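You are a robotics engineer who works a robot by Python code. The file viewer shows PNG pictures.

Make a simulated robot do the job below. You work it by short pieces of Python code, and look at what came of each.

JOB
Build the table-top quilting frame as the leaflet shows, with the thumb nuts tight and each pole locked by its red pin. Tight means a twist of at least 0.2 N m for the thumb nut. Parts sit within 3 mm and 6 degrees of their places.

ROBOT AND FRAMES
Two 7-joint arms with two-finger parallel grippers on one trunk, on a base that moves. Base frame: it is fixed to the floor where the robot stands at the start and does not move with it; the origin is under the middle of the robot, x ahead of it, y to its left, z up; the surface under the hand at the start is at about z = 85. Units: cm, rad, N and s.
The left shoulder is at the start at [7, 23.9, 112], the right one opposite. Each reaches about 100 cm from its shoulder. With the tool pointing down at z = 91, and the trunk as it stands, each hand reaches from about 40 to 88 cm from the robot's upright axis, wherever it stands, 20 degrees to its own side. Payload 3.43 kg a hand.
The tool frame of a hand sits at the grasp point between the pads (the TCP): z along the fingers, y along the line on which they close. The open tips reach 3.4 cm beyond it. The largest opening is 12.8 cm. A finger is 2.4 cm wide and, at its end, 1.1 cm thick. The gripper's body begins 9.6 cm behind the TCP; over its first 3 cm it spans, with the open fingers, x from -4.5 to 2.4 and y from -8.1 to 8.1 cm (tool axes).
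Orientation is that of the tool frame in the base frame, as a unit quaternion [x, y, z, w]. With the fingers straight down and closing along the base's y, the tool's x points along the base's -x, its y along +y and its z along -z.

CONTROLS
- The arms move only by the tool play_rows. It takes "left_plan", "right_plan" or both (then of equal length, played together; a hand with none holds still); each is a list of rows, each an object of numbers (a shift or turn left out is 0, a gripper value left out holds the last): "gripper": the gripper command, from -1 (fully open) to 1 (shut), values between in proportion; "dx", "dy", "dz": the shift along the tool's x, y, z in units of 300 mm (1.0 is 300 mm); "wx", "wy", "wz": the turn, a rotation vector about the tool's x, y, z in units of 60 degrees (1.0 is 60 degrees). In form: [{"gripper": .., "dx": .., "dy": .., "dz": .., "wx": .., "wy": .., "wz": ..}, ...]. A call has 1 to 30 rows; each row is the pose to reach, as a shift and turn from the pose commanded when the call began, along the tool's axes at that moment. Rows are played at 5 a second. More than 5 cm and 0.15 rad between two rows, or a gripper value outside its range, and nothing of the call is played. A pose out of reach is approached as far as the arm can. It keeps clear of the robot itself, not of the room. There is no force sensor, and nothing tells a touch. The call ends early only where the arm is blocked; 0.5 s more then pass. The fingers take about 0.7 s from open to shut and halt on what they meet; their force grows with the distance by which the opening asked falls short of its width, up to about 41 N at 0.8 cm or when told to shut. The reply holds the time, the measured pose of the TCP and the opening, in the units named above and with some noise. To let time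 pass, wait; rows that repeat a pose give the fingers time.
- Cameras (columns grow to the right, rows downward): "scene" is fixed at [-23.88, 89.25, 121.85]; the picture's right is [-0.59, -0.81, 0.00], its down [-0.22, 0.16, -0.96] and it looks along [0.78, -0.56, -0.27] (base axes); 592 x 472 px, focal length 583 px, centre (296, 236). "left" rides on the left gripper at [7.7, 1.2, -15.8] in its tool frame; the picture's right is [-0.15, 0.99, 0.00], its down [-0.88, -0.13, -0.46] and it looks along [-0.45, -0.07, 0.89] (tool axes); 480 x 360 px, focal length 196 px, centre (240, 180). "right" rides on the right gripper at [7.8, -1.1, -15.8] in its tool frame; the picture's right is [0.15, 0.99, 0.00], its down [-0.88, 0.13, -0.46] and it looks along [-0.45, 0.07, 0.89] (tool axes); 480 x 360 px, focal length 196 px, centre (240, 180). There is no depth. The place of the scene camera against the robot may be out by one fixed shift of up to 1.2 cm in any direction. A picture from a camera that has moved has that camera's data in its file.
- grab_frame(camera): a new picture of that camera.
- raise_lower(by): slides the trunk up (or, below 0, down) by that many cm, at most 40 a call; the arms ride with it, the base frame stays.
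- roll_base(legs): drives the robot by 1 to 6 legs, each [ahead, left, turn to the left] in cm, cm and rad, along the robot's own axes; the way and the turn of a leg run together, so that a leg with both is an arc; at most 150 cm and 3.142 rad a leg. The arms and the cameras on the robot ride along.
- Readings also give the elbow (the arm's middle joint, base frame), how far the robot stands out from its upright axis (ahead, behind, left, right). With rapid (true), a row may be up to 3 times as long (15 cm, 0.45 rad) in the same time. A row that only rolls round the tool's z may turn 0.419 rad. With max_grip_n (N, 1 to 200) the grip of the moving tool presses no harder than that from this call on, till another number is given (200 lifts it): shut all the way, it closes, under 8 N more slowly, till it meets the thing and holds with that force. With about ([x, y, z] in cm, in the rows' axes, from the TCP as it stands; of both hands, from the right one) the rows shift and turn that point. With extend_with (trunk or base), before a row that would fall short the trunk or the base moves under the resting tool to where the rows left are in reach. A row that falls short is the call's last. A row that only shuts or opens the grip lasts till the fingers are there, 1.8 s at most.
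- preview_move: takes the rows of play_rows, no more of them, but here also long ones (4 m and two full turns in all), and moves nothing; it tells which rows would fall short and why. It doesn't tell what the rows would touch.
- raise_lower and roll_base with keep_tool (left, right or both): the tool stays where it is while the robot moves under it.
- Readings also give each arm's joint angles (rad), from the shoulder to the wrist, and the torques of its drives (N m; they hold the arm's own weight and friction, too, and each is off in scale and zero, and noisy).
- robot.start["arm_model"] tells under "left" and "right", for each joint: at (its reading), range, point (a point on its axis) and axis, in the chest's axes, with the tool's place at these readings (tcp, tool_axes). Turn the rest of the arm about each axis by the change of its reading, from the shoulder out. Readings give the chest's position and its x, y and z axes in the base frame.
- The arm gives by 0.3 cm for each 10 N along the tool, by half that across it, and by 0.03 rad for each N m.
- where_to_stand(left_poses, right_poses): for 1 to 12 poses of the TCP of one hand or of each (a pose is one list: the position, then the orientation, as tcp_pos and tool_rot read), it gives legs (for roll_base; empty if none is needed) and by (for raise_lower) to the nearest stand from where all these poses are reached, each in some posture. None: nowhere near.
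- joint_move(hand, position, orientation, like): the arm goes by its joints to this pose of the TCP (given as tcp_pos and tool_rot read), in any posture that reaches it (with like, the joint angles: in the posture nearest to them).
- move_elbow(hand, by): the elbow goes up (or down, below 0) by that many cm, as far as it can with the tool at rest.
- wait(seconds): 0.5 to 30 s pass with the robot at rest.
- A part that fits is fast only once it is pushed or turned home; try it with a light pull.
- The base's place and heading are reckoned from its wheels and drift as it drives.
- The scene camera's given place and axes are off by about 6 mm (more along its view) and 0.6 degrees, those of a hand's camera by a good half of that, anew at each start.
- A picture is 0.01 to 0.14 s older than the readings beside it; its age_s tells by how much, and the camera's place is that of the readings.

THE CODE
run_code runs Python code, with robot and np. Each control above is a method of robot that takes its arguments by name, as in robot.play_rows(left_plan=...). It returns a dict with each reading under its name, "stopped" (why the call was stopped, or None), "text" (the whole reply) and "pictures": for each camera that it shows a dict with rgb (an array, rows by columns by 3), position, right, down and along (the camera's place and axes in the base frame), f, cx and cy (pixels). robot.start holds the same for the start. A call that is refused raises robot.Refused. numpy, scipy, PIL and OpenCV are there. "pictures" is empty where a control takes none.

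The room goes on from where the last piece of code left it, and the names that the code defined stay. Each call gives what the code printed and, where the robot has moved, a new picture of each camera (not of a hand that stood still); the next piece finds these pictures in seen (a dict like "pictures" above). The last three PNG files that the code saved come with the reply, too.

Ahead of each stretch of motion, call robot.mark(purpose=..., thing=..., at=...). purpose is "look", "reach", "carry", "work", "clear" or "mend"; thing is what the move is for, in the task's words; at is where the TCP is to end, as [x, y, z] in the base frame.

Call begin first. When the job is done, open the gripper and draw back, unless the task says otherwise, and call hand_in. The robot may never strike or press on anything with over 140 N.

Request:
begin()

```text
The code runs in /workdir/runs/start0.
time_s: 0.0
left_tcp_pos: [47.4, 57.31, 112.56]
left_tool_rot: [-0.001, 1.0, 0.0, 0.0]
left_width: 12.8
left_joint angles: [-0.161, 2.07, 0.3, 1.641, 2.07, -1.639, 0.204]
left_joint torques: [8.81, 21.68, 6.36, -3.08, 0.25, -0.18, 0.06]
left_elbow: [13.76, 61.13, 132.56]
right_tcp_pos: [51.39, 9.31, 120.52]
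right_tool_rot: [0.0, 1.0, 0.0, 0.0]
right_width: 12.79
right_joint angles: [1.969, 0.003, -1.201, 1.365, -1.227, 1.988, -1.63]
right_joint torques: [18.89, 4.25, 12.73, 0.67, -0.12, 0.06, 0.15]
right_elbow: [46.24, -20.87, 129.91]
trunk travel left (down, up): [-60.0, 34.0]
robot x, y, heading: [0.16, 0.02, 0.001]
stands out: [56.9, 29.9, 69.2, 30.5]
chest position: [0.46, 0.33, 111.94]
chest axes: [[1.0, 0.0, -0.0034], [0.0, 1.0, -0.0023], [0.0034, 0.0023, 1.0]]
at 0 s; pictures: scene, right, left
```

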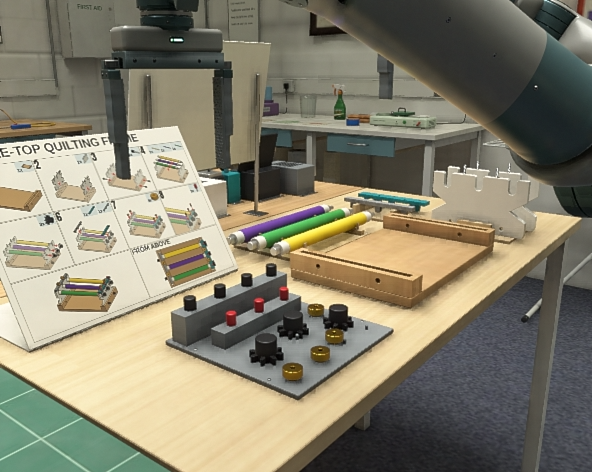

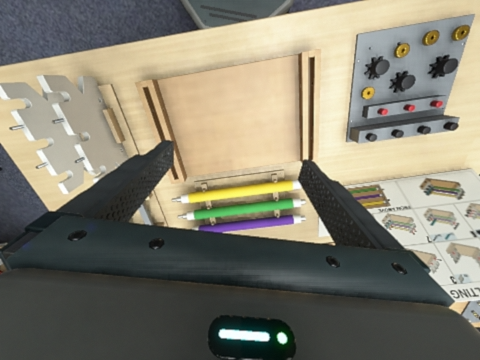

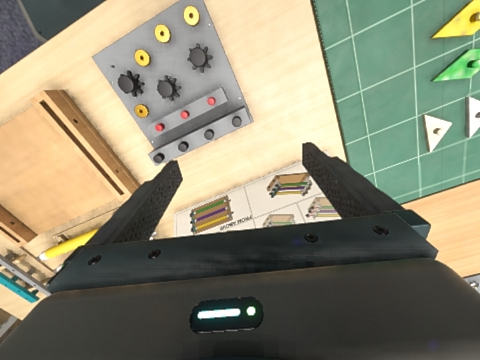

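```python
from PIL import Image
import cv2, os
print(os.getcwd())
print(robot.start.keys())
P=robot.start['pictures']
for k,v in P.items():
    print(k,{a:b for a,b in v.items() if a!='rgb'})
    Image.fromarray(v['rgb']).save(f'start_{k}.png')
def crop(p,box,s,name):
    im=Image.fromarray(p['rgb'] if isinstance(p,dict) else p).crop(box)
    im=im.resize((int(im.width*s),int(im.height*s)),Image.LANCZOS); im.save(name)
crop(P['scene'],(0,115,250,355),5,'a.png')
crop(P['scene'],(150,150,560,410),3,'b.png')
crop(P['right'],(0,0,480,360),3,'c.png')
print(robot.start['arm_model'])
```

```text
/workdir/runs/start0
dict_keys(['stopped', 'text', 'time_s', 'left_tcp_pos', 'left_tool_rot', 'left_width', 'left_joint angles', 'left_joint torques', 'left_elbow', 'right_tcp_pos', 'right_tool_rot', 'right_width', 'right_joint angles', 'right_joint torques', 'right_elbow', 'trunk travel left (down, up)', 'robot x, y, heading', 'stands out', 'chest position', 'chest axes', 'pictures', 'arm_model'])
scene {'position': array([-23.88,  89.25, 121.85]), 'right': array([-0.5869, -0.8096,  0.    ]), 'down': array([-0.2201,  0.1595, -0.9624]), 'along': array([ 0.7791, -0.5648, -0.2718]), 'f': 582.7, 'cx': 296.0, 'cy': 236.0, 'age_s': 0.041}
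right {'position': array([ 43.57,   8.18, 136.43]), 'right': array([-1.467e-01,  9.892e-01,  2.000e-04]), 'down': array([0.881 , 0.1305, 0.4548]), 'along': array([ 0.4498,  0.067 , -0.8907]), 'f': 195.5, 'cx': 240.0, 'cy': 180.0, 'age_s': 0.029}
left {'position': array([ 39.45,  58.72, 128.41]), 'right': array([ 0.145 ,  0.9894, -0.0026]), 'down': array([ 0.8813, -0.1279,  0.4551]), 'along': array([ 0.4499, -0.0683, -0.8905]), 'f': 195.5, 'cx': 240.0, 'cy': 180.0, 'age_s': 0.029}
{'left': {'at': [-0.16109, 2.07083, 0.29985, 1.63991, 2.06944, -1.63799, 0.2049], 'range': [[-1.15192, 2.96706], [-0.40143, 2.56563], [-2.56563, 2.56563], [0.03491, 2.51327], [-2.86234, 2.86234], [-2.00713, 2.00713], [-3.00197, 3.00197]], 'point': [[6.62, 16.07, 0.1], [6.62, 23.68, 0.11], [7.58, 34.95, 6.23], [13.05, 60.77, 20.83], [24.04, 61.41, 23.18], [46.4, 56.79, 24.84], [46.43, 56.81, 19.34]], 'axis': [[0.0, -1.0, -0.0023], [0.9876, 0.0004, -0.157], [-0.0753, -0.8765, -0.4755], [0.16, 0.4601, -0.8734], [-0.9767, 0.202, -0.0725], [-0.2022, -0.9793, -0.0053], [-0.0063, -0.0042, 1.0]], 'slides': [False, False, False, False, False, False, False], 'tcp': [46.54, 56.89, 1.24], 'tool_axes': [[-1.0, -0.0013, -0.0063], [-0.0013, 1.0, 0.0041], [0.0063, 0.0042, -1.0]]}, 'right': {'at': [1.96786, 0.00262, -1.19991, 1.3645, -1.22697, 1.98828, -1.63084], 'range': [[-1.15192, 2.96706], [-0.40143, 2.56563], [-2.56563, 2.56563], [0.03491, 2.51327], [-2.86234, 2.86234], [-2.00713, 2.00713], [-3.00197, 3.00197]], 'point': [[6.62, -16.59, 0.02], [6.62, -24.21, 0.0], [18.45, -24.25, 5.01], [45.61, -21.32, 17.8], [49.21, -12.14, 23.24], [50.41, 8.71, 32.61], [50.45, 8.73, 27.11]], 'axis': [[0.0, -1.0, -0.0023], [0.3899, 0.0022, -0.9209], [0.9209, -0.0036, 0.3899], [-0.3643, -0.3644, 0.857], [0.0525, 0.9108, 0.4095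], [-0.9982, 0.06, -0.0055], [0.0058, 0.004, -1.0]], 'slides': [False, False, False, False, False, False, False], 'tcp': [50.55, 8.8, 9.01], 'tool_axes': [[-1.0, 0.0, -0.0058], [0.0, 1.0, 0.004], [0.0058, 0.004, -1.0]]}}
at 0 s; pictures: a.png, b.png, c.png
```

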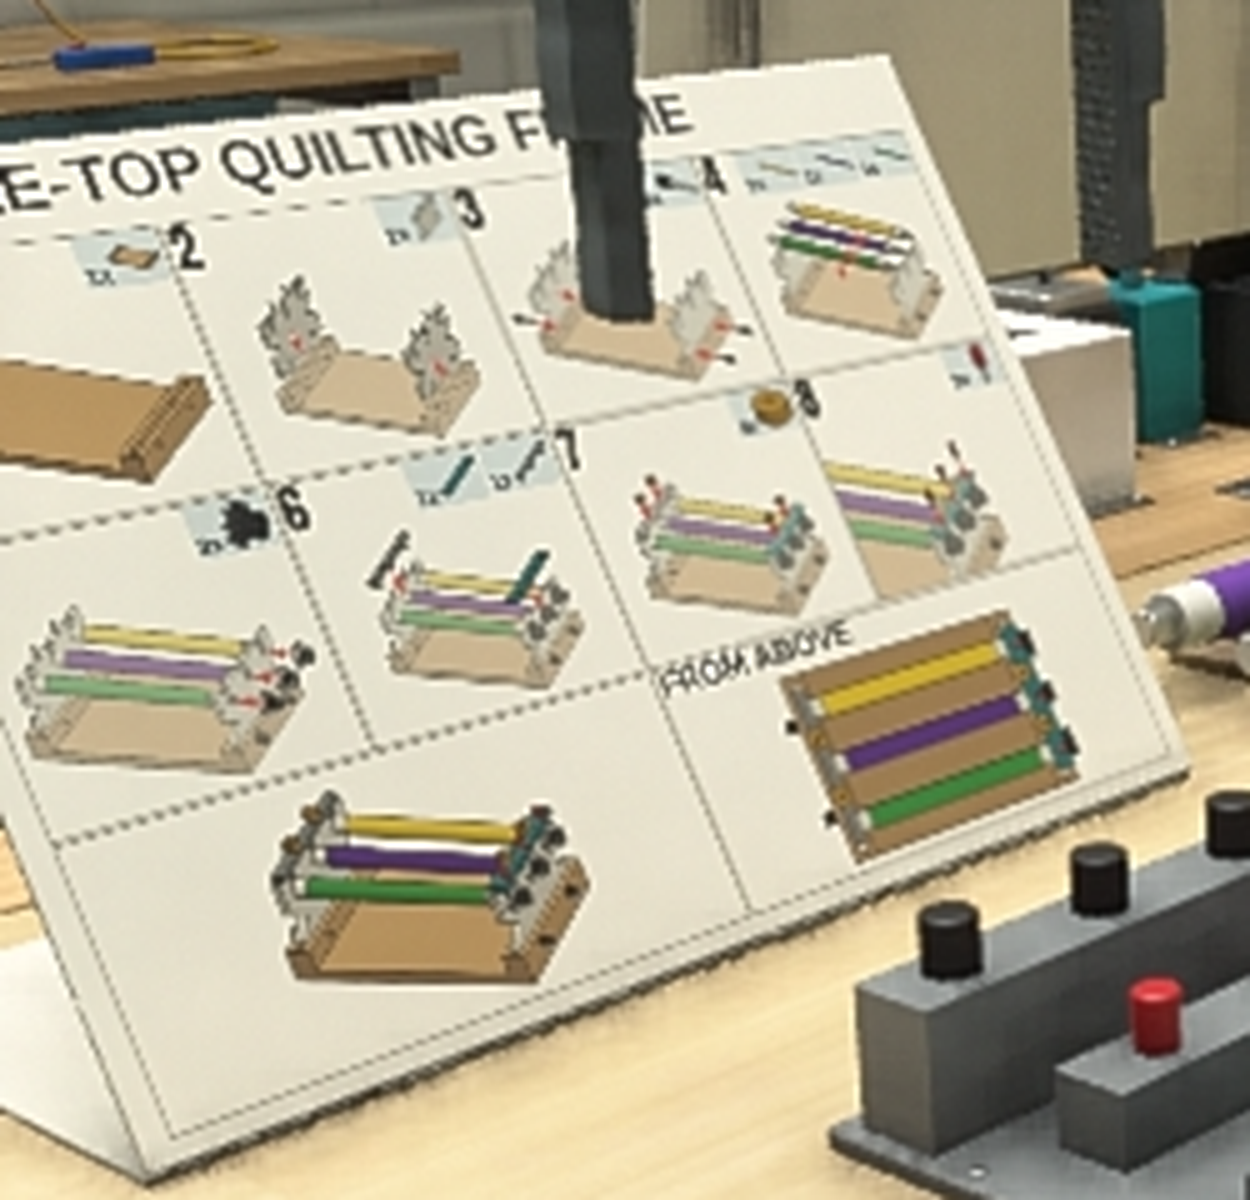

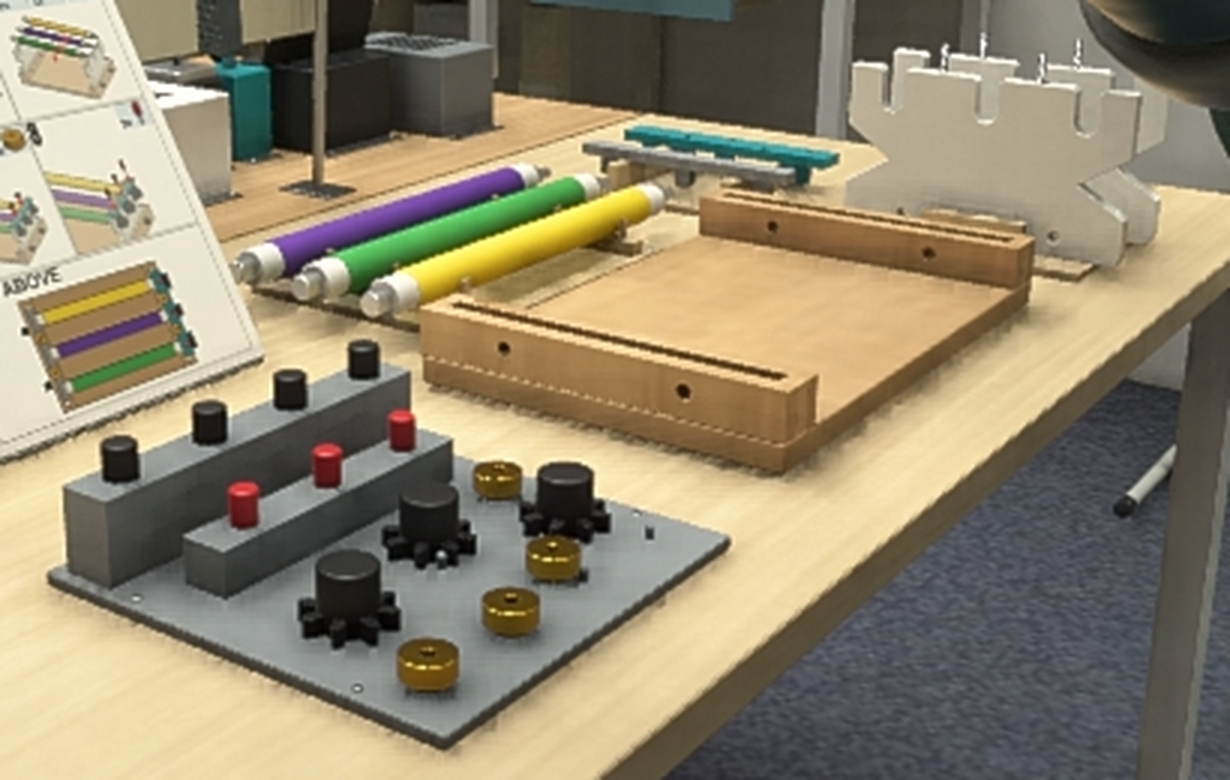

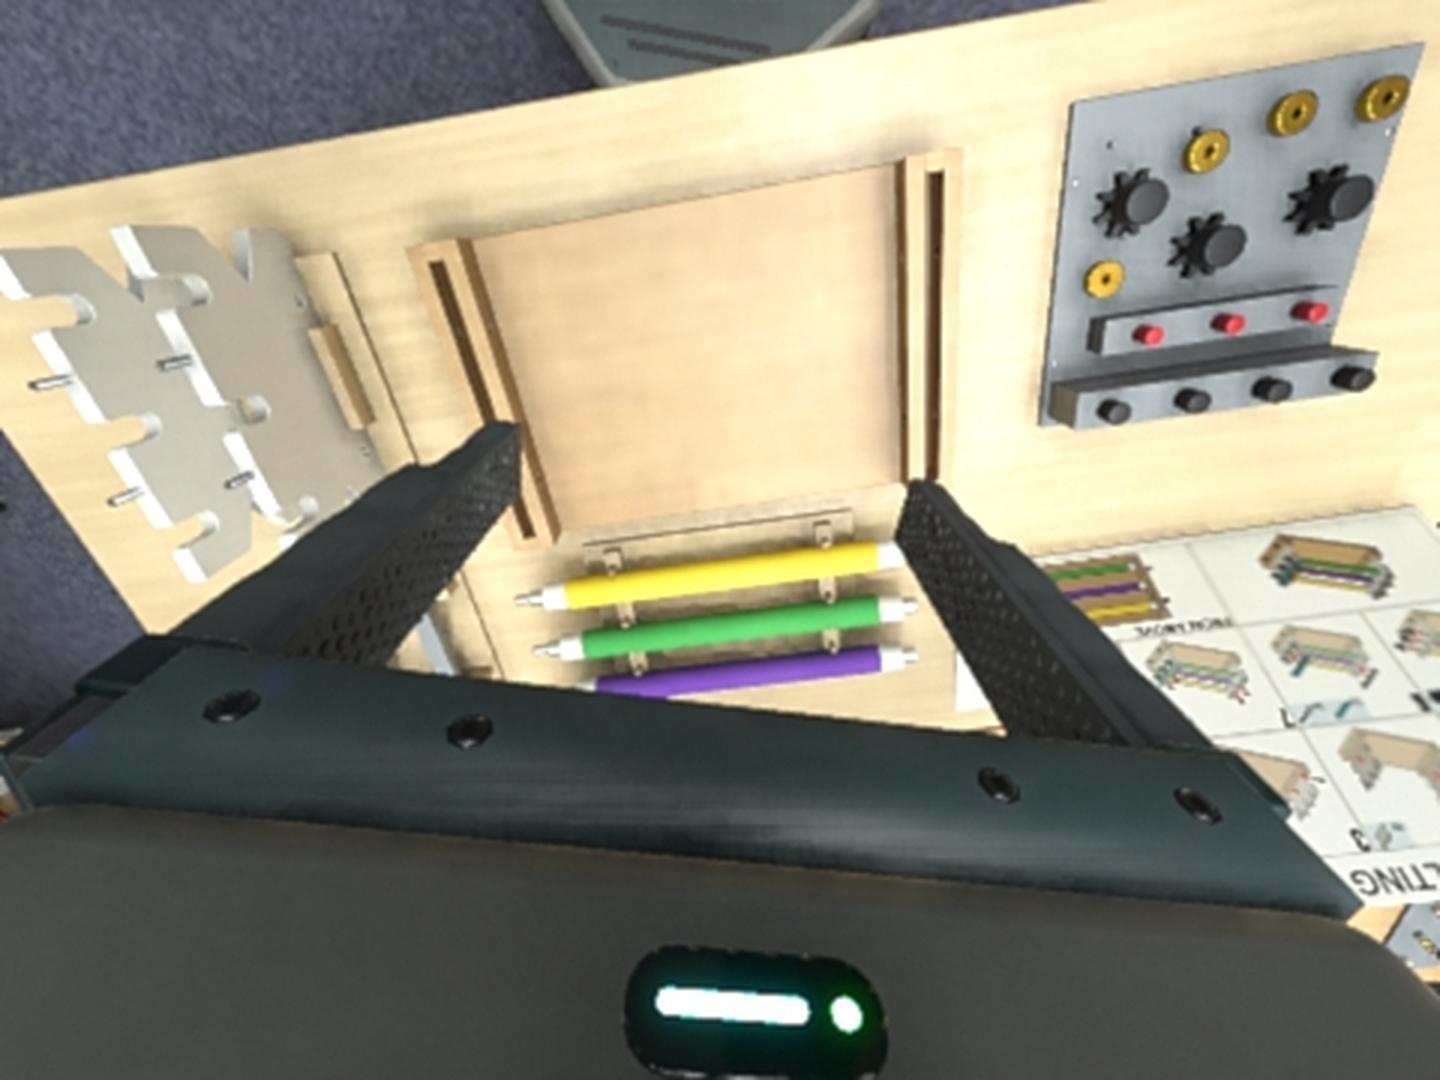

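```python
from scipy.spatial.transform import Rotation as Rot
import time
def grab(cam,n=1):
    ims=[];
    for i in range(n):
        r=robot.grab_frame(camera=cam); p=r['pictures'][cam]; ims.append(p['rgb'].astype(np.float32))
    p=dict(p); p['rgb']=np.clip(np.mean(ims,0)+0.5,0,255).astype(np.uint8); p['r']={k:v for k,v in r.items() if k not in('pictures','text')}
    return p
def ray(p,u,v):
    d=np.array(p['along'])+np.array(p['right'])*(u-p['cx'])/p['f']+np.array(p['down'])*(v-p['cy'])/p['f']
    return np.array(p['position'],float),d/np.linalg.norm(d)
def onz(p,u,v,z):
    o,d=ray(p,u,v); return o+d*(z-o[2])/d[2]
def proj(p,X):
    X=np.asarray(X,float)-p['position']
    z=X@p['along']
    return np.stack([p['cx']+p['f']*(X@p['right'])/z,p['cy']+p['f']*(X@p['down'])/z],-1)
def tri(*obs):
    A=np.zeros((3,3));b=np.zeros(3)
    for p,u,v in obs:
        o,d=ray(p,u,v);M=np.eye(3)-np.outer(d,d);A+=M;b+=M@o
    X=np.linalg.solve(A,b)
    return X,[np.round(proj(p,X)-[u,v],1) for p,u,v in obs]
t=time.time()
S0=grab('scene',12);R0=grab('right',12);L0=grab('left',12)
print(time.time()-t, S0['r'])
crop(S0,(0,115,250,355),5,'a.png')
crop(S0,(330,150,560,270),6,'b.png')
crop(L0,(0,0,480,360),3,'c.png')
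```

```text
10.107272386550903 {'stopped': None, 'taken': ''}
at 0 s; pictures: a.png, b.png, c.png
```

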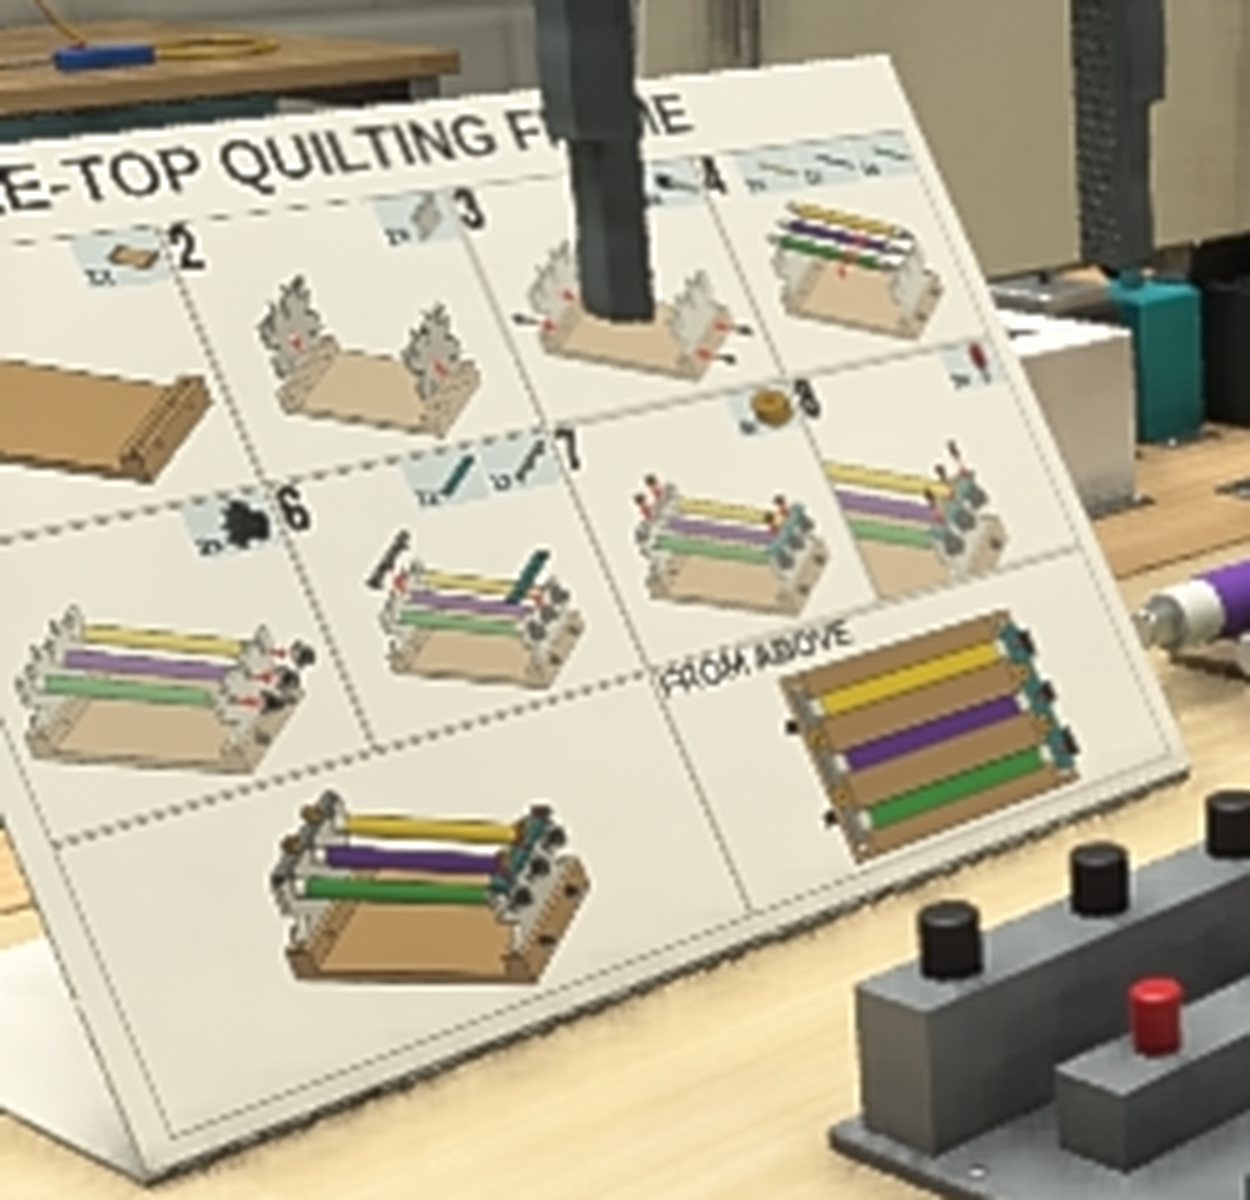

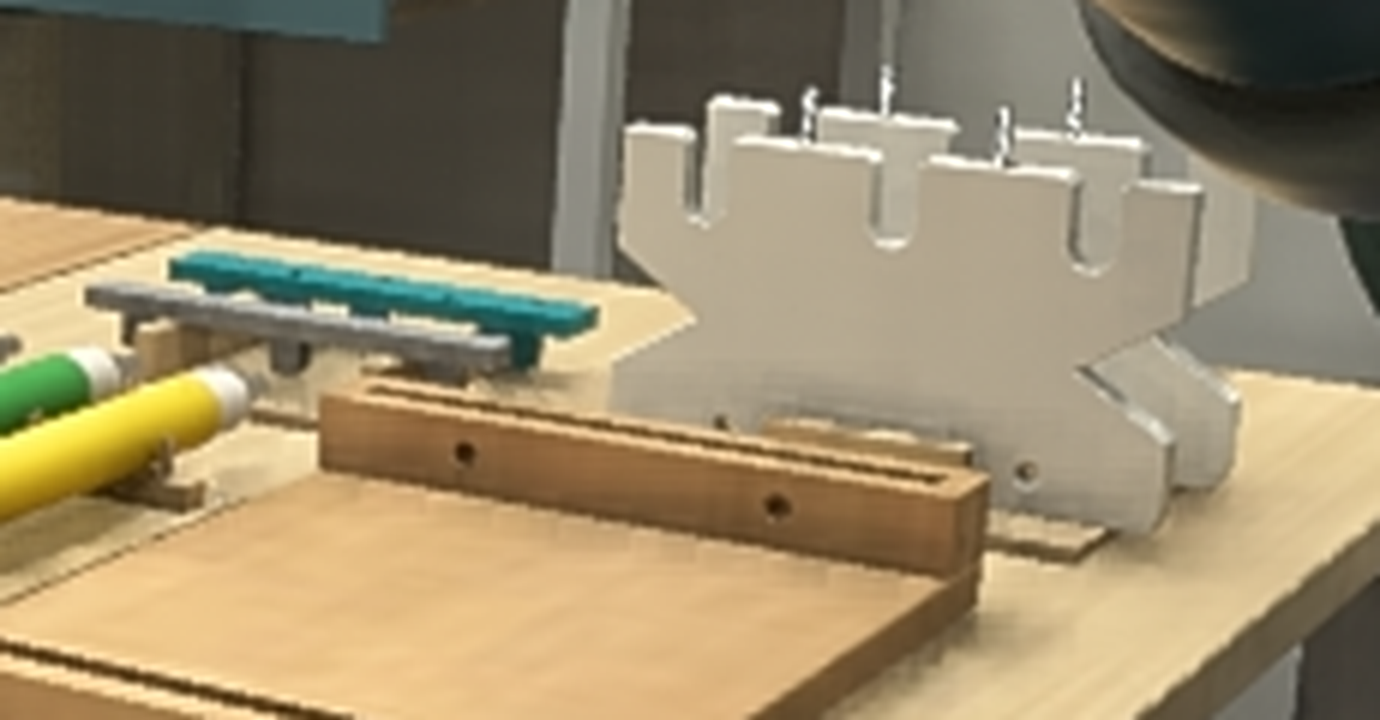

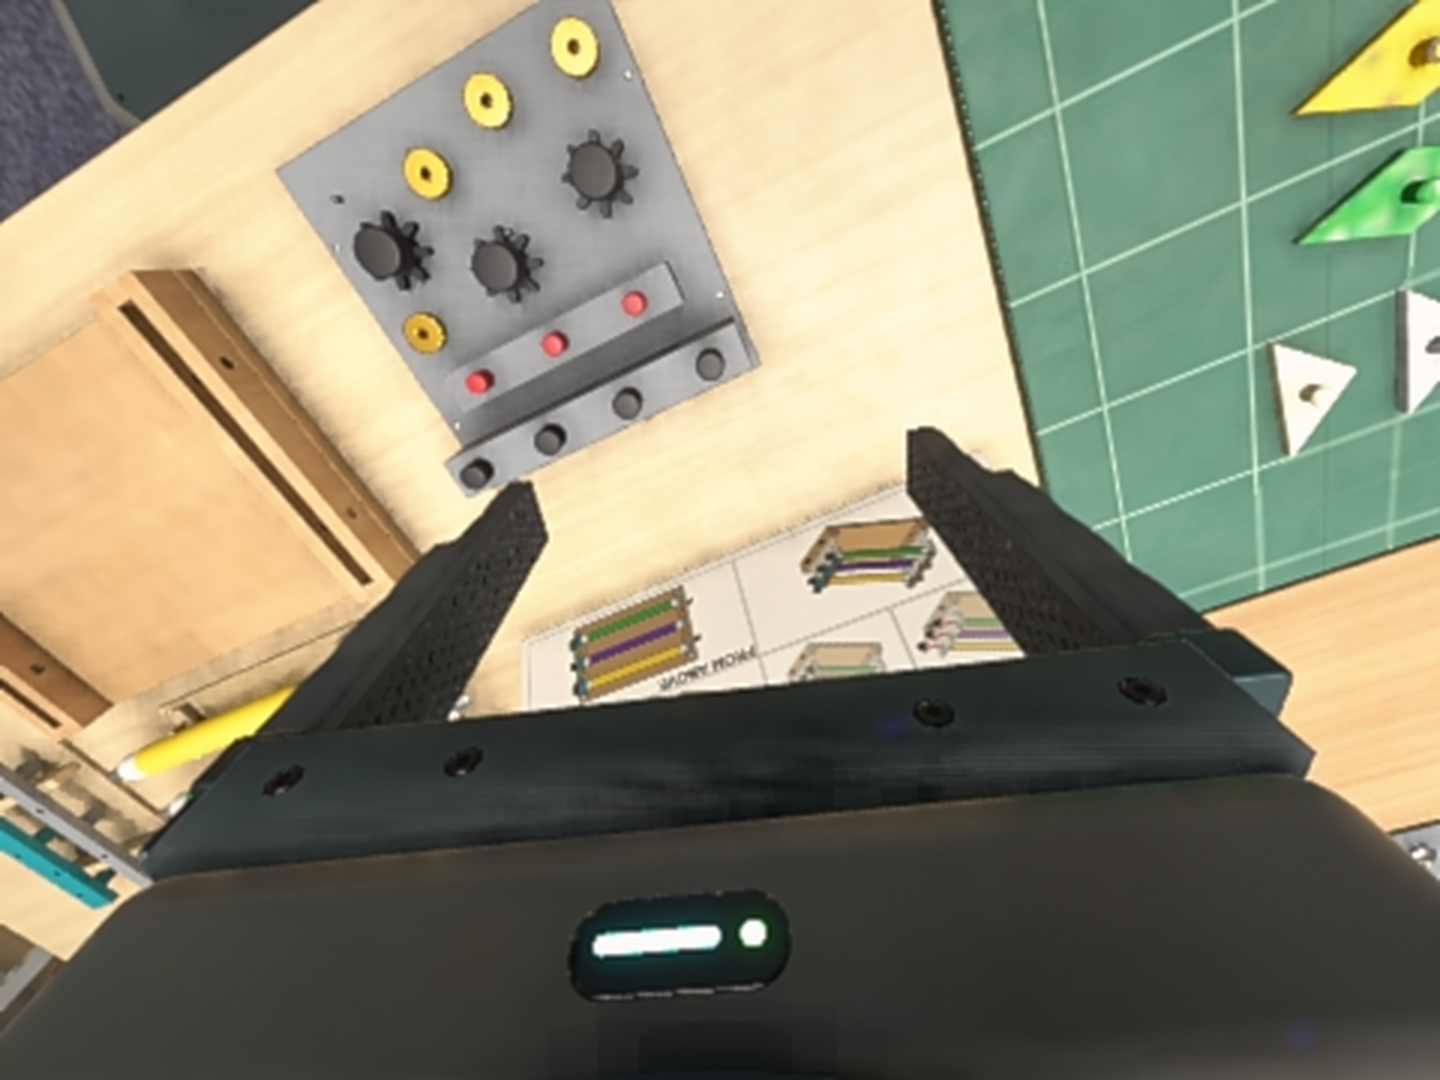

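```python
from PIL import ImageDraw
def ortho(p,xr,yr,z,s=10,grid=5,name=None):
    # up = +x, left = +y
    xs=np.arange(xr[1],xr[0],-1/s); ys=np.arange(yr[1],yr[0],-1/s)
    Y,X=np.meshgrid(ys,xs)
    W=np.stack([X,Y,np.full_like(X,z)],-1)
    uv=proj(p,W).astype(np.float32)
    im=cv2.remap(p['rgb'],uv[...,0]-0.5,uv[...,1]-0.5,cv2.INTER_CUBIC)
    im=Image.fromarray(im); d=ImageDraw.Draw(im,'RGBA')
    if grid:
        for x in np.arange(np.ceil(xr[0]/grid)*grid,xr[1],grid):
            r=(xr[1]-x)*s; d.line([(0,r),(im.width,r)],fill=(0,0,255,70)); d.text((2,r),f'{x:g}',fill=(255,0,0,255))
        for y in np.arange(np.ceil(yr[0]/grid)*grid,yr[1],grid):
            c=(yr[1]-y)*s; d.line([(c,0),(c,im.height)],fill=(0,0,255,70)); d.text((c+2,2),f'{y:g}',fill=(255,0,0,255))
    if name: im.save(name)
    return im
ortho(R0,(20,100),(-50,70),85,12,name='a.png')
ortho(L0,(20,100),(-50,90),85,10,name='b.png')
ortho(S0,(20,100),(-50,70),85,12,name='c.png');
```

```text
at 0 s; pictures: a.png, b.png, c.png
```

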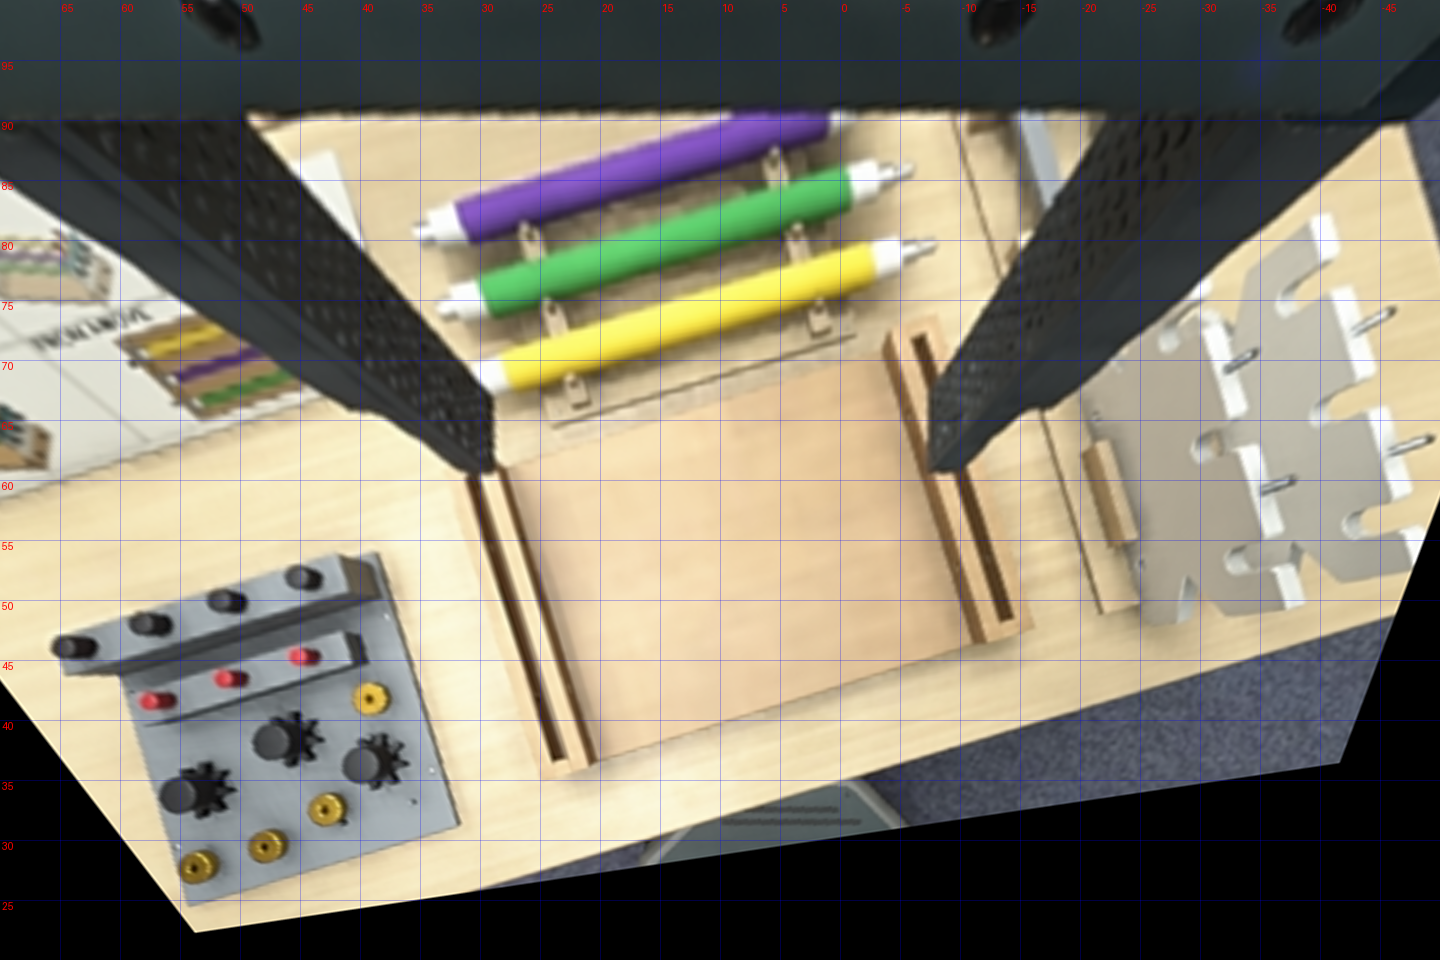

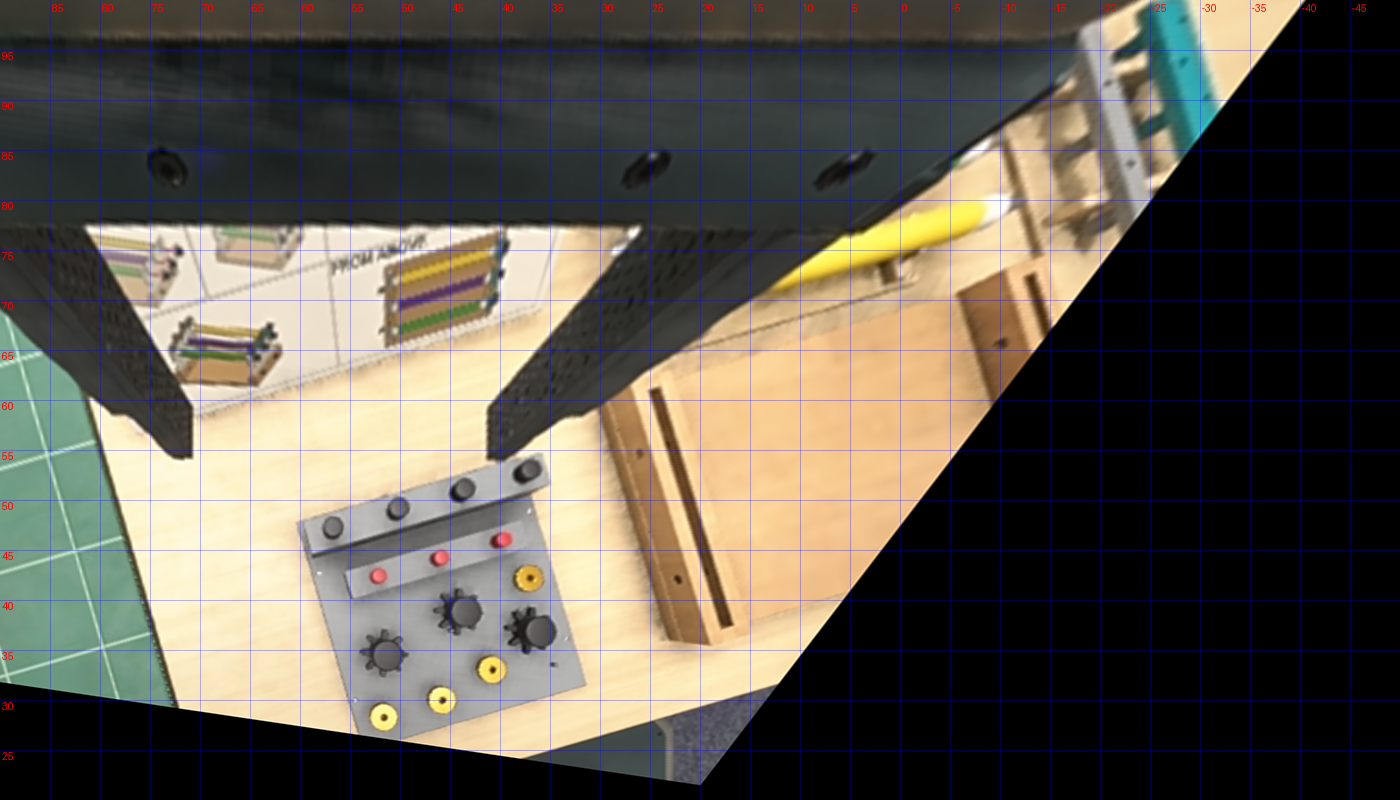

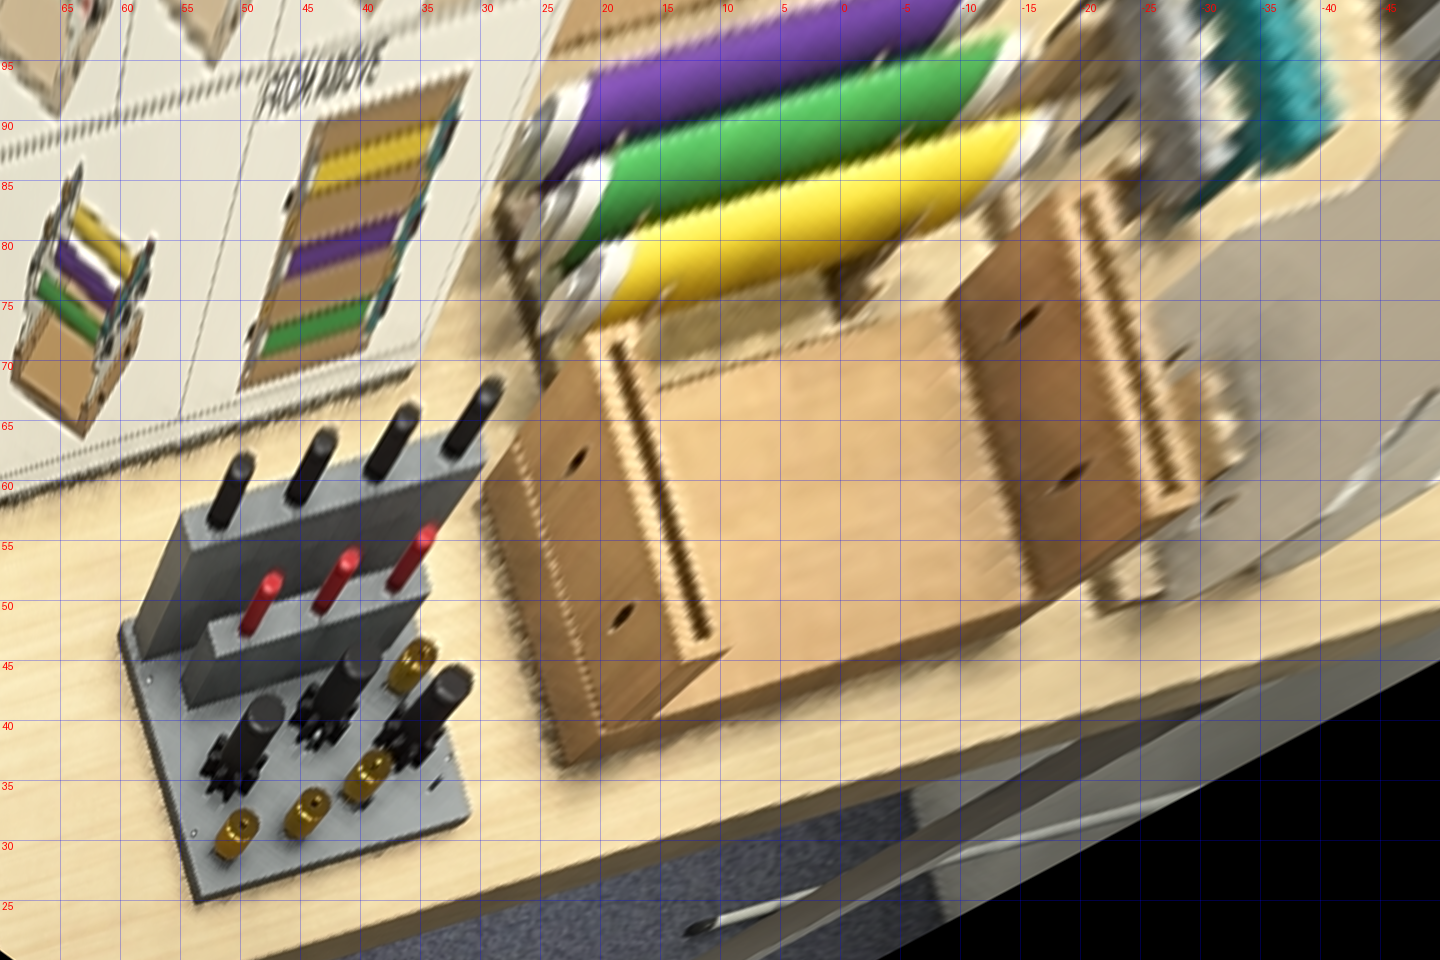

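```python
np.set_printoptions(precision=2,suppress=True,linewidth=150)
for i in range(5):
    r=robot.grab_frame(camera='right'); p=r['pictures']['right']; print(p['position'],np.round(p['along']*1000,1),p['age_s'])
print(r['text'])
def zoom(p,box,s,name=None,pts=None,step=10,gam=None):
    a=p['rgb']
    if gam: a=(255*(a/255.)**gam).astype(np.uint8)
    im=Image.fromarray(a).crop(box)
    im=im.resize((int(im.width*s),int(im.height*s)),Image.BICUBIC); d=ImageDraw.Draw(im,'RGBA')
    if step:
        for u in range(-(-box[0]//step)*step,box[2],step):
            c=(u-box[0])*s; d.line([(c,0),(c,8)],fill=(255,0,0,255)); d.text((c+2,8),str(u),fill=(255,0,0,255))
        for v in range(-(-box[1]//step)*step,box[3],step):
            c=(v-box[1])*s; d.line([(0,c),(8,c)],fill=(255,0,0,255)); d.text((10,c-5),str(v),fill=(255,0,0,255))
    if pts is not None:
        for q in np.atleast_2d(pts):
            c=(q[0]-box[0])*s; r=(q[1]-box[1])*s; d.ellipse([c-2,r-2,c+2,r+2],fill=(0,255,0,255))
    if name: im.save(name)
    return im
zoom(R0,(0,60,200,200),7,'a.png')
zoom(R0,(280,0,480,170),7,'b.png')
zoom(S0,(160,230,440,410),5,'c.png')
print('leaf',onz(S0,30,351,85),onz(S0,237.5,269.5,85))
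print('studs',tri((S0,330+1003/6,150+108/6),(R0,160/3,366/3)),tri((S0,330+810/6,150+88/6),(R0,226/3,486/3)))
print('studs2',tri((S0,330+1077/6,150+78/6),(R0,30/3,387/3)),tri((S0,330+887/6,150+66/6),(R0,109/3,502/3)))
```

```text
[ 43.57   8.18 136.43] [ 449.8   67.  -890.7] 0.029
[ 43.57   8.18 136.43] [ 449.8   67.  -890.7] 0.029
[ 43.57   8.18 136.43] [ 449.8   67.  -890.7] 0.029
[ 43.57   8.18 136.43] [ 449.8   67.  -890.7] 0.029
[ 43.57   8.18 136.43] [ 449.8   67.  -890.7] 0.029
taken
leaf [56.21 76.18 85.  ] [69.09 35.82 85.  ]
studs (array([ 54.88, -23.52, 100.98]), [array([-0.3,  0.1]), array([-0.3, -0.3])]) (array([ 62.18, -21.44, 101.02]), [array([-0.5,  0. ]), array([-0.5, -0.4])])
studs2 (array([ 57.25, -31.48, 101.1 ]), [array([-0.4,  0.1]), array([-0.6, -0.4])]) (array([ 64.6 , -29.41, 100.88]), [array([-0.3,  0. ]), array([-0.3, -0.2])])
at 0 s; pictures: a.png, b.png, c.png
```

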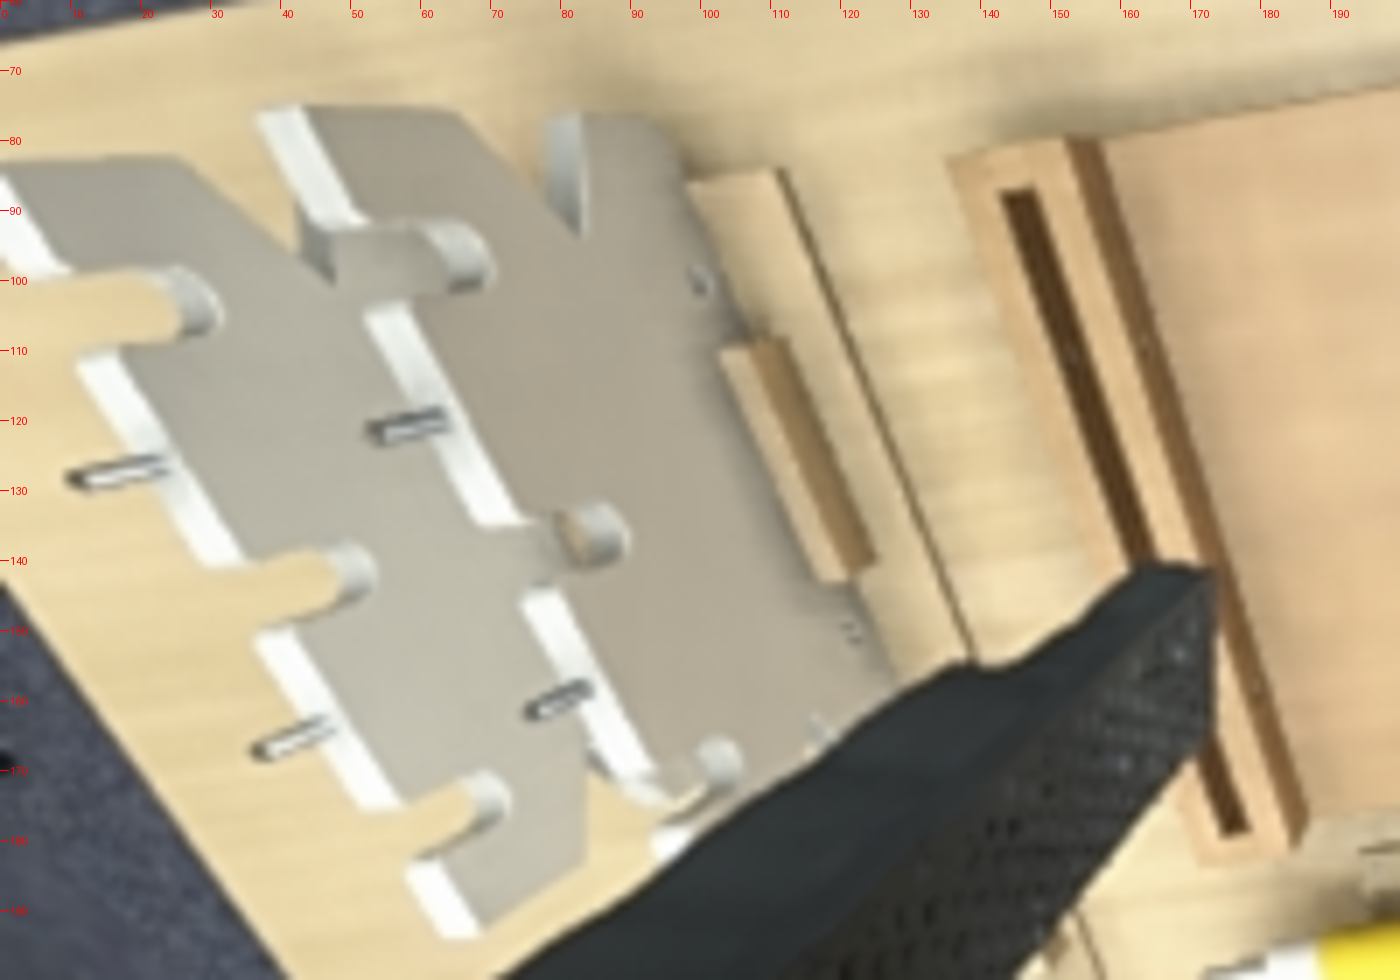

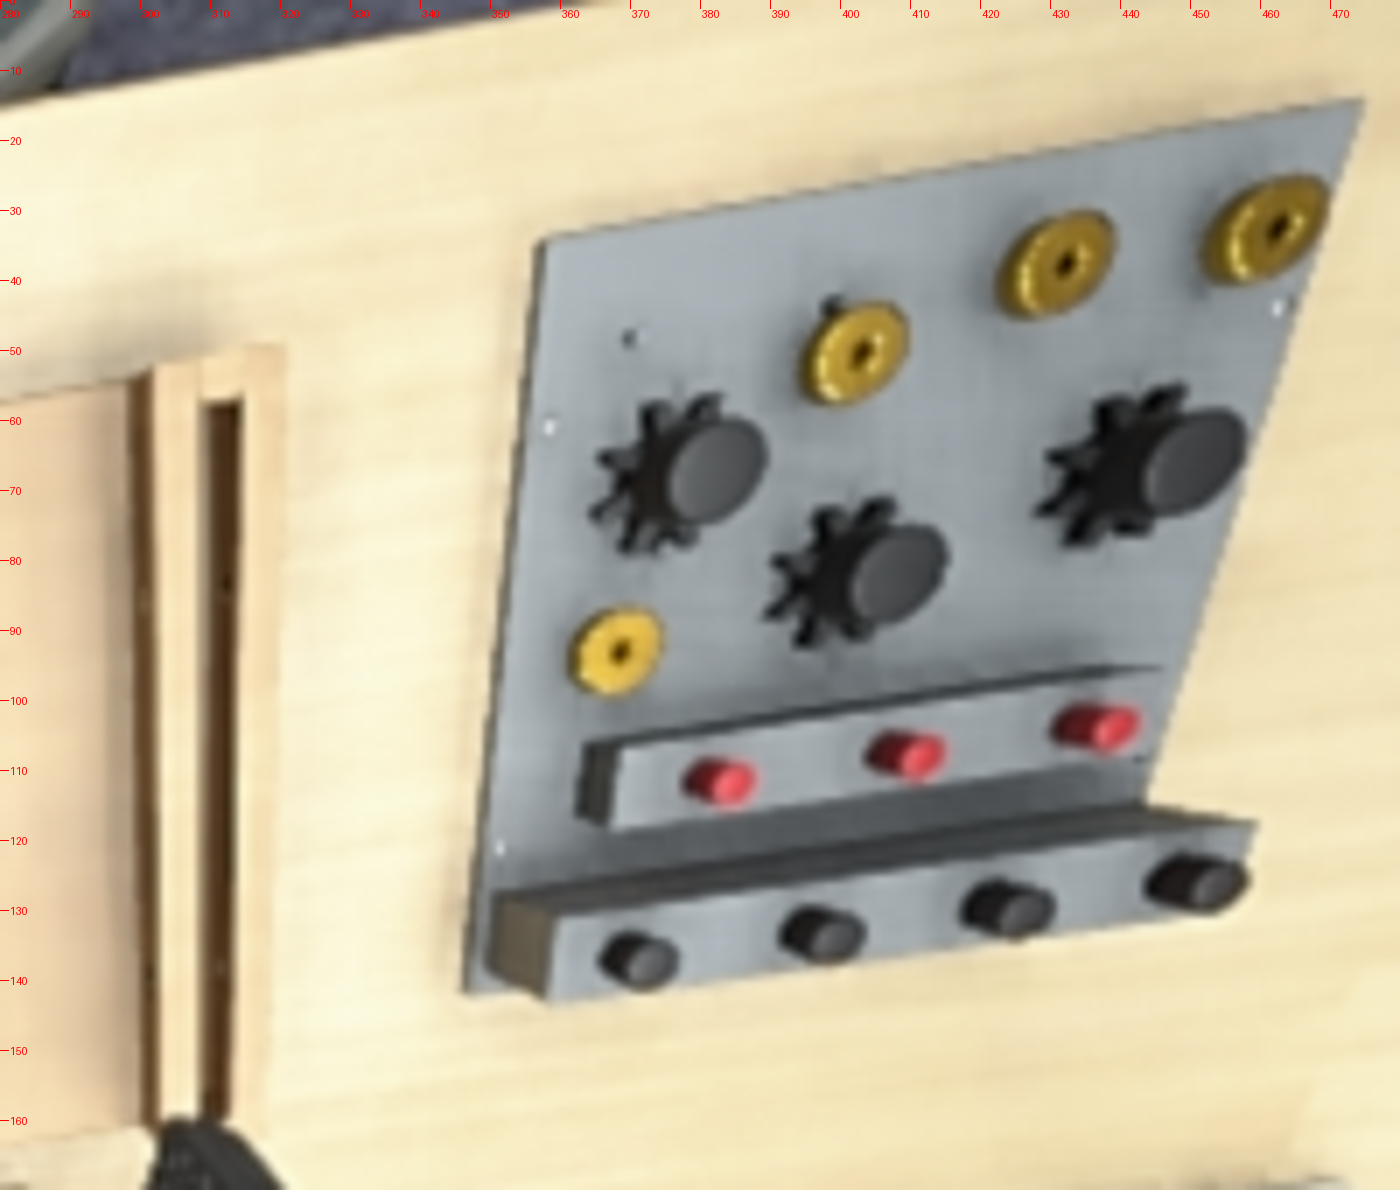

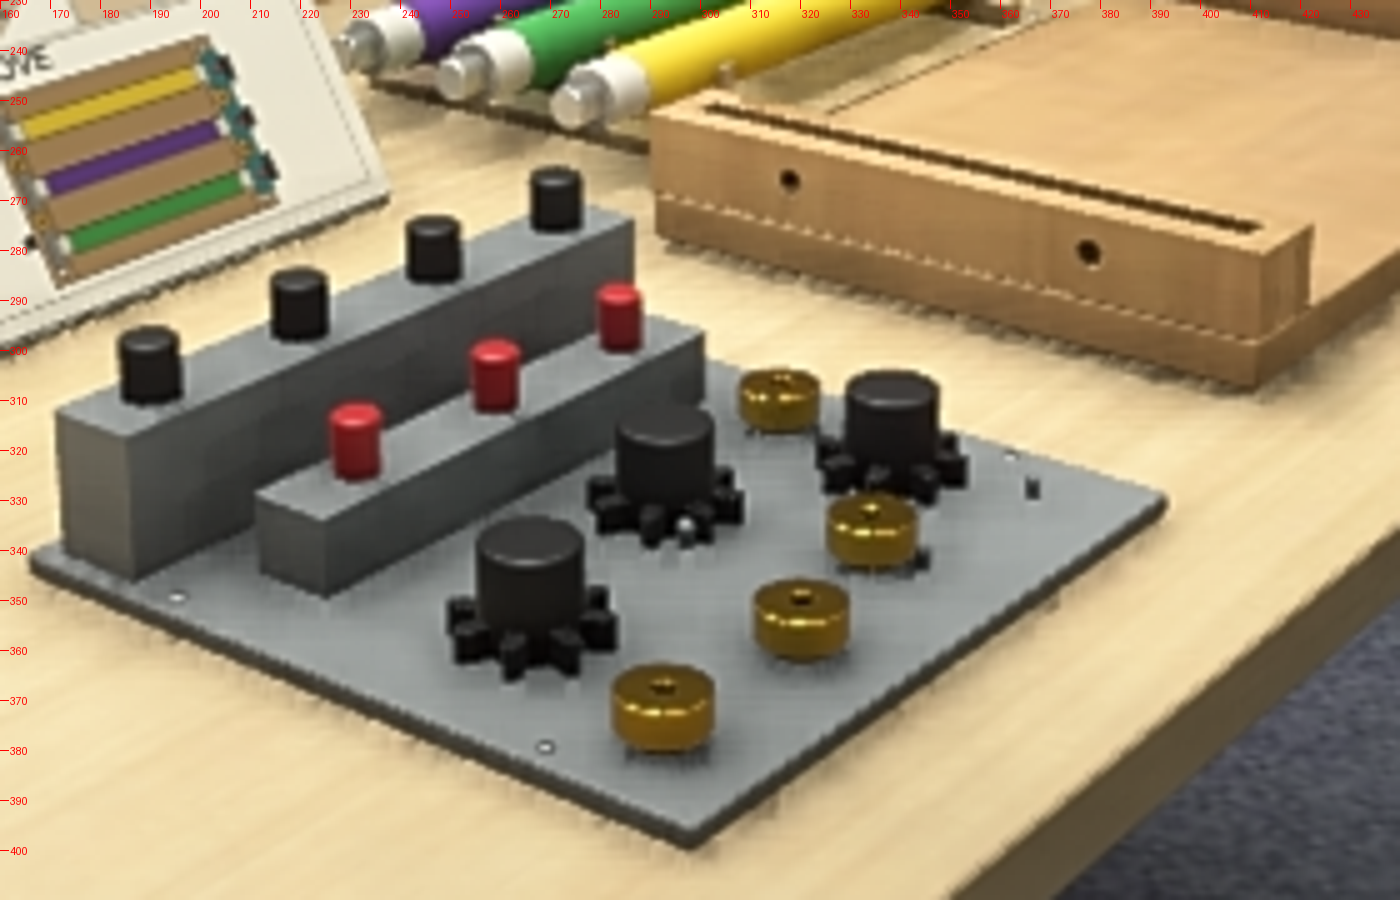

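```python
A=onz(S0,30,351,85);B=onz(S0,237.5,269.5,85)
e1=(B-A)/np.linalg.norm(B-A)
o,d=ray(S0,178,126); C=o+d*((B-o)@e1)/(d@e1); print(C,np.linalg.norm(C-B),np.degrees(np.arcsin((C-B)[2]/np.linalg.norm(C-B))))
e2=(C-B)/np.linalg.norm(C-B)
LEAF=(A,e1,e2)
def planeview(p,O,ea,eb,ar,br,s,name=None,grid=0,gam=None):
    # right = +ea, up = +eb
    a=np.arange(ar[0],ar[1],1/s); b=np.arange(br[1],br[0],-1/s)
    Aa,Bb=np.meshgrid(a,b)
    W=np.asarray(O)+Aa[...,None]*np.asarray(ea)+Bb[...,None]*np.asarray(eb)
    uv=proj(p,W).astype(np.float32)
    im=cv2.remap(p['rgb'],uv[...,0]-0.5,uv[...,1]-0.5,cv2.INTER_CUBIC)
    if gam: im=(255*(im/255.)**gam).astype(np.uint8)
    im=Image.fromarray(im); d=ImageDraw.Draw(im,'RGBA')
    if grid:
        for x in np.arange(np.ceil(ar[0]/grid)*grid,ar[1],grid):
            c=(x-ar[0])*s; d.line([(c,0),(c,im.height)],fill=(0,0,255,60)); d.text((c+2,2),f'{x:g}',fill=(255,0,0,255))
        for y in np.arange(np.ceil(br[0]/grid)*grid,br[1],grid):
            r=(br[1]-y)*s; d.line([(0,r),(im.width,r)],fill=(0,0,255,60)); d.text((2,r),f'{y:g}',fill=(255,0,0,255))
    if name: im.save(name)
    return im
planeview(S0,A,e1,e2,(-1,44),(-1,32),32,'a.png')
planeview(L0,A,e1,e2,(-1,44),(-1,16),32,'b.png')
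planeview(R0,A,e1,e2,(-1,44),(-1,32),32,'c.png');
```

```text
[ 82.96  40.24 111.6 ] 30.322655974685997 61.31544801577043
at 0 s; pictures: a.png, b.png, c.png
```

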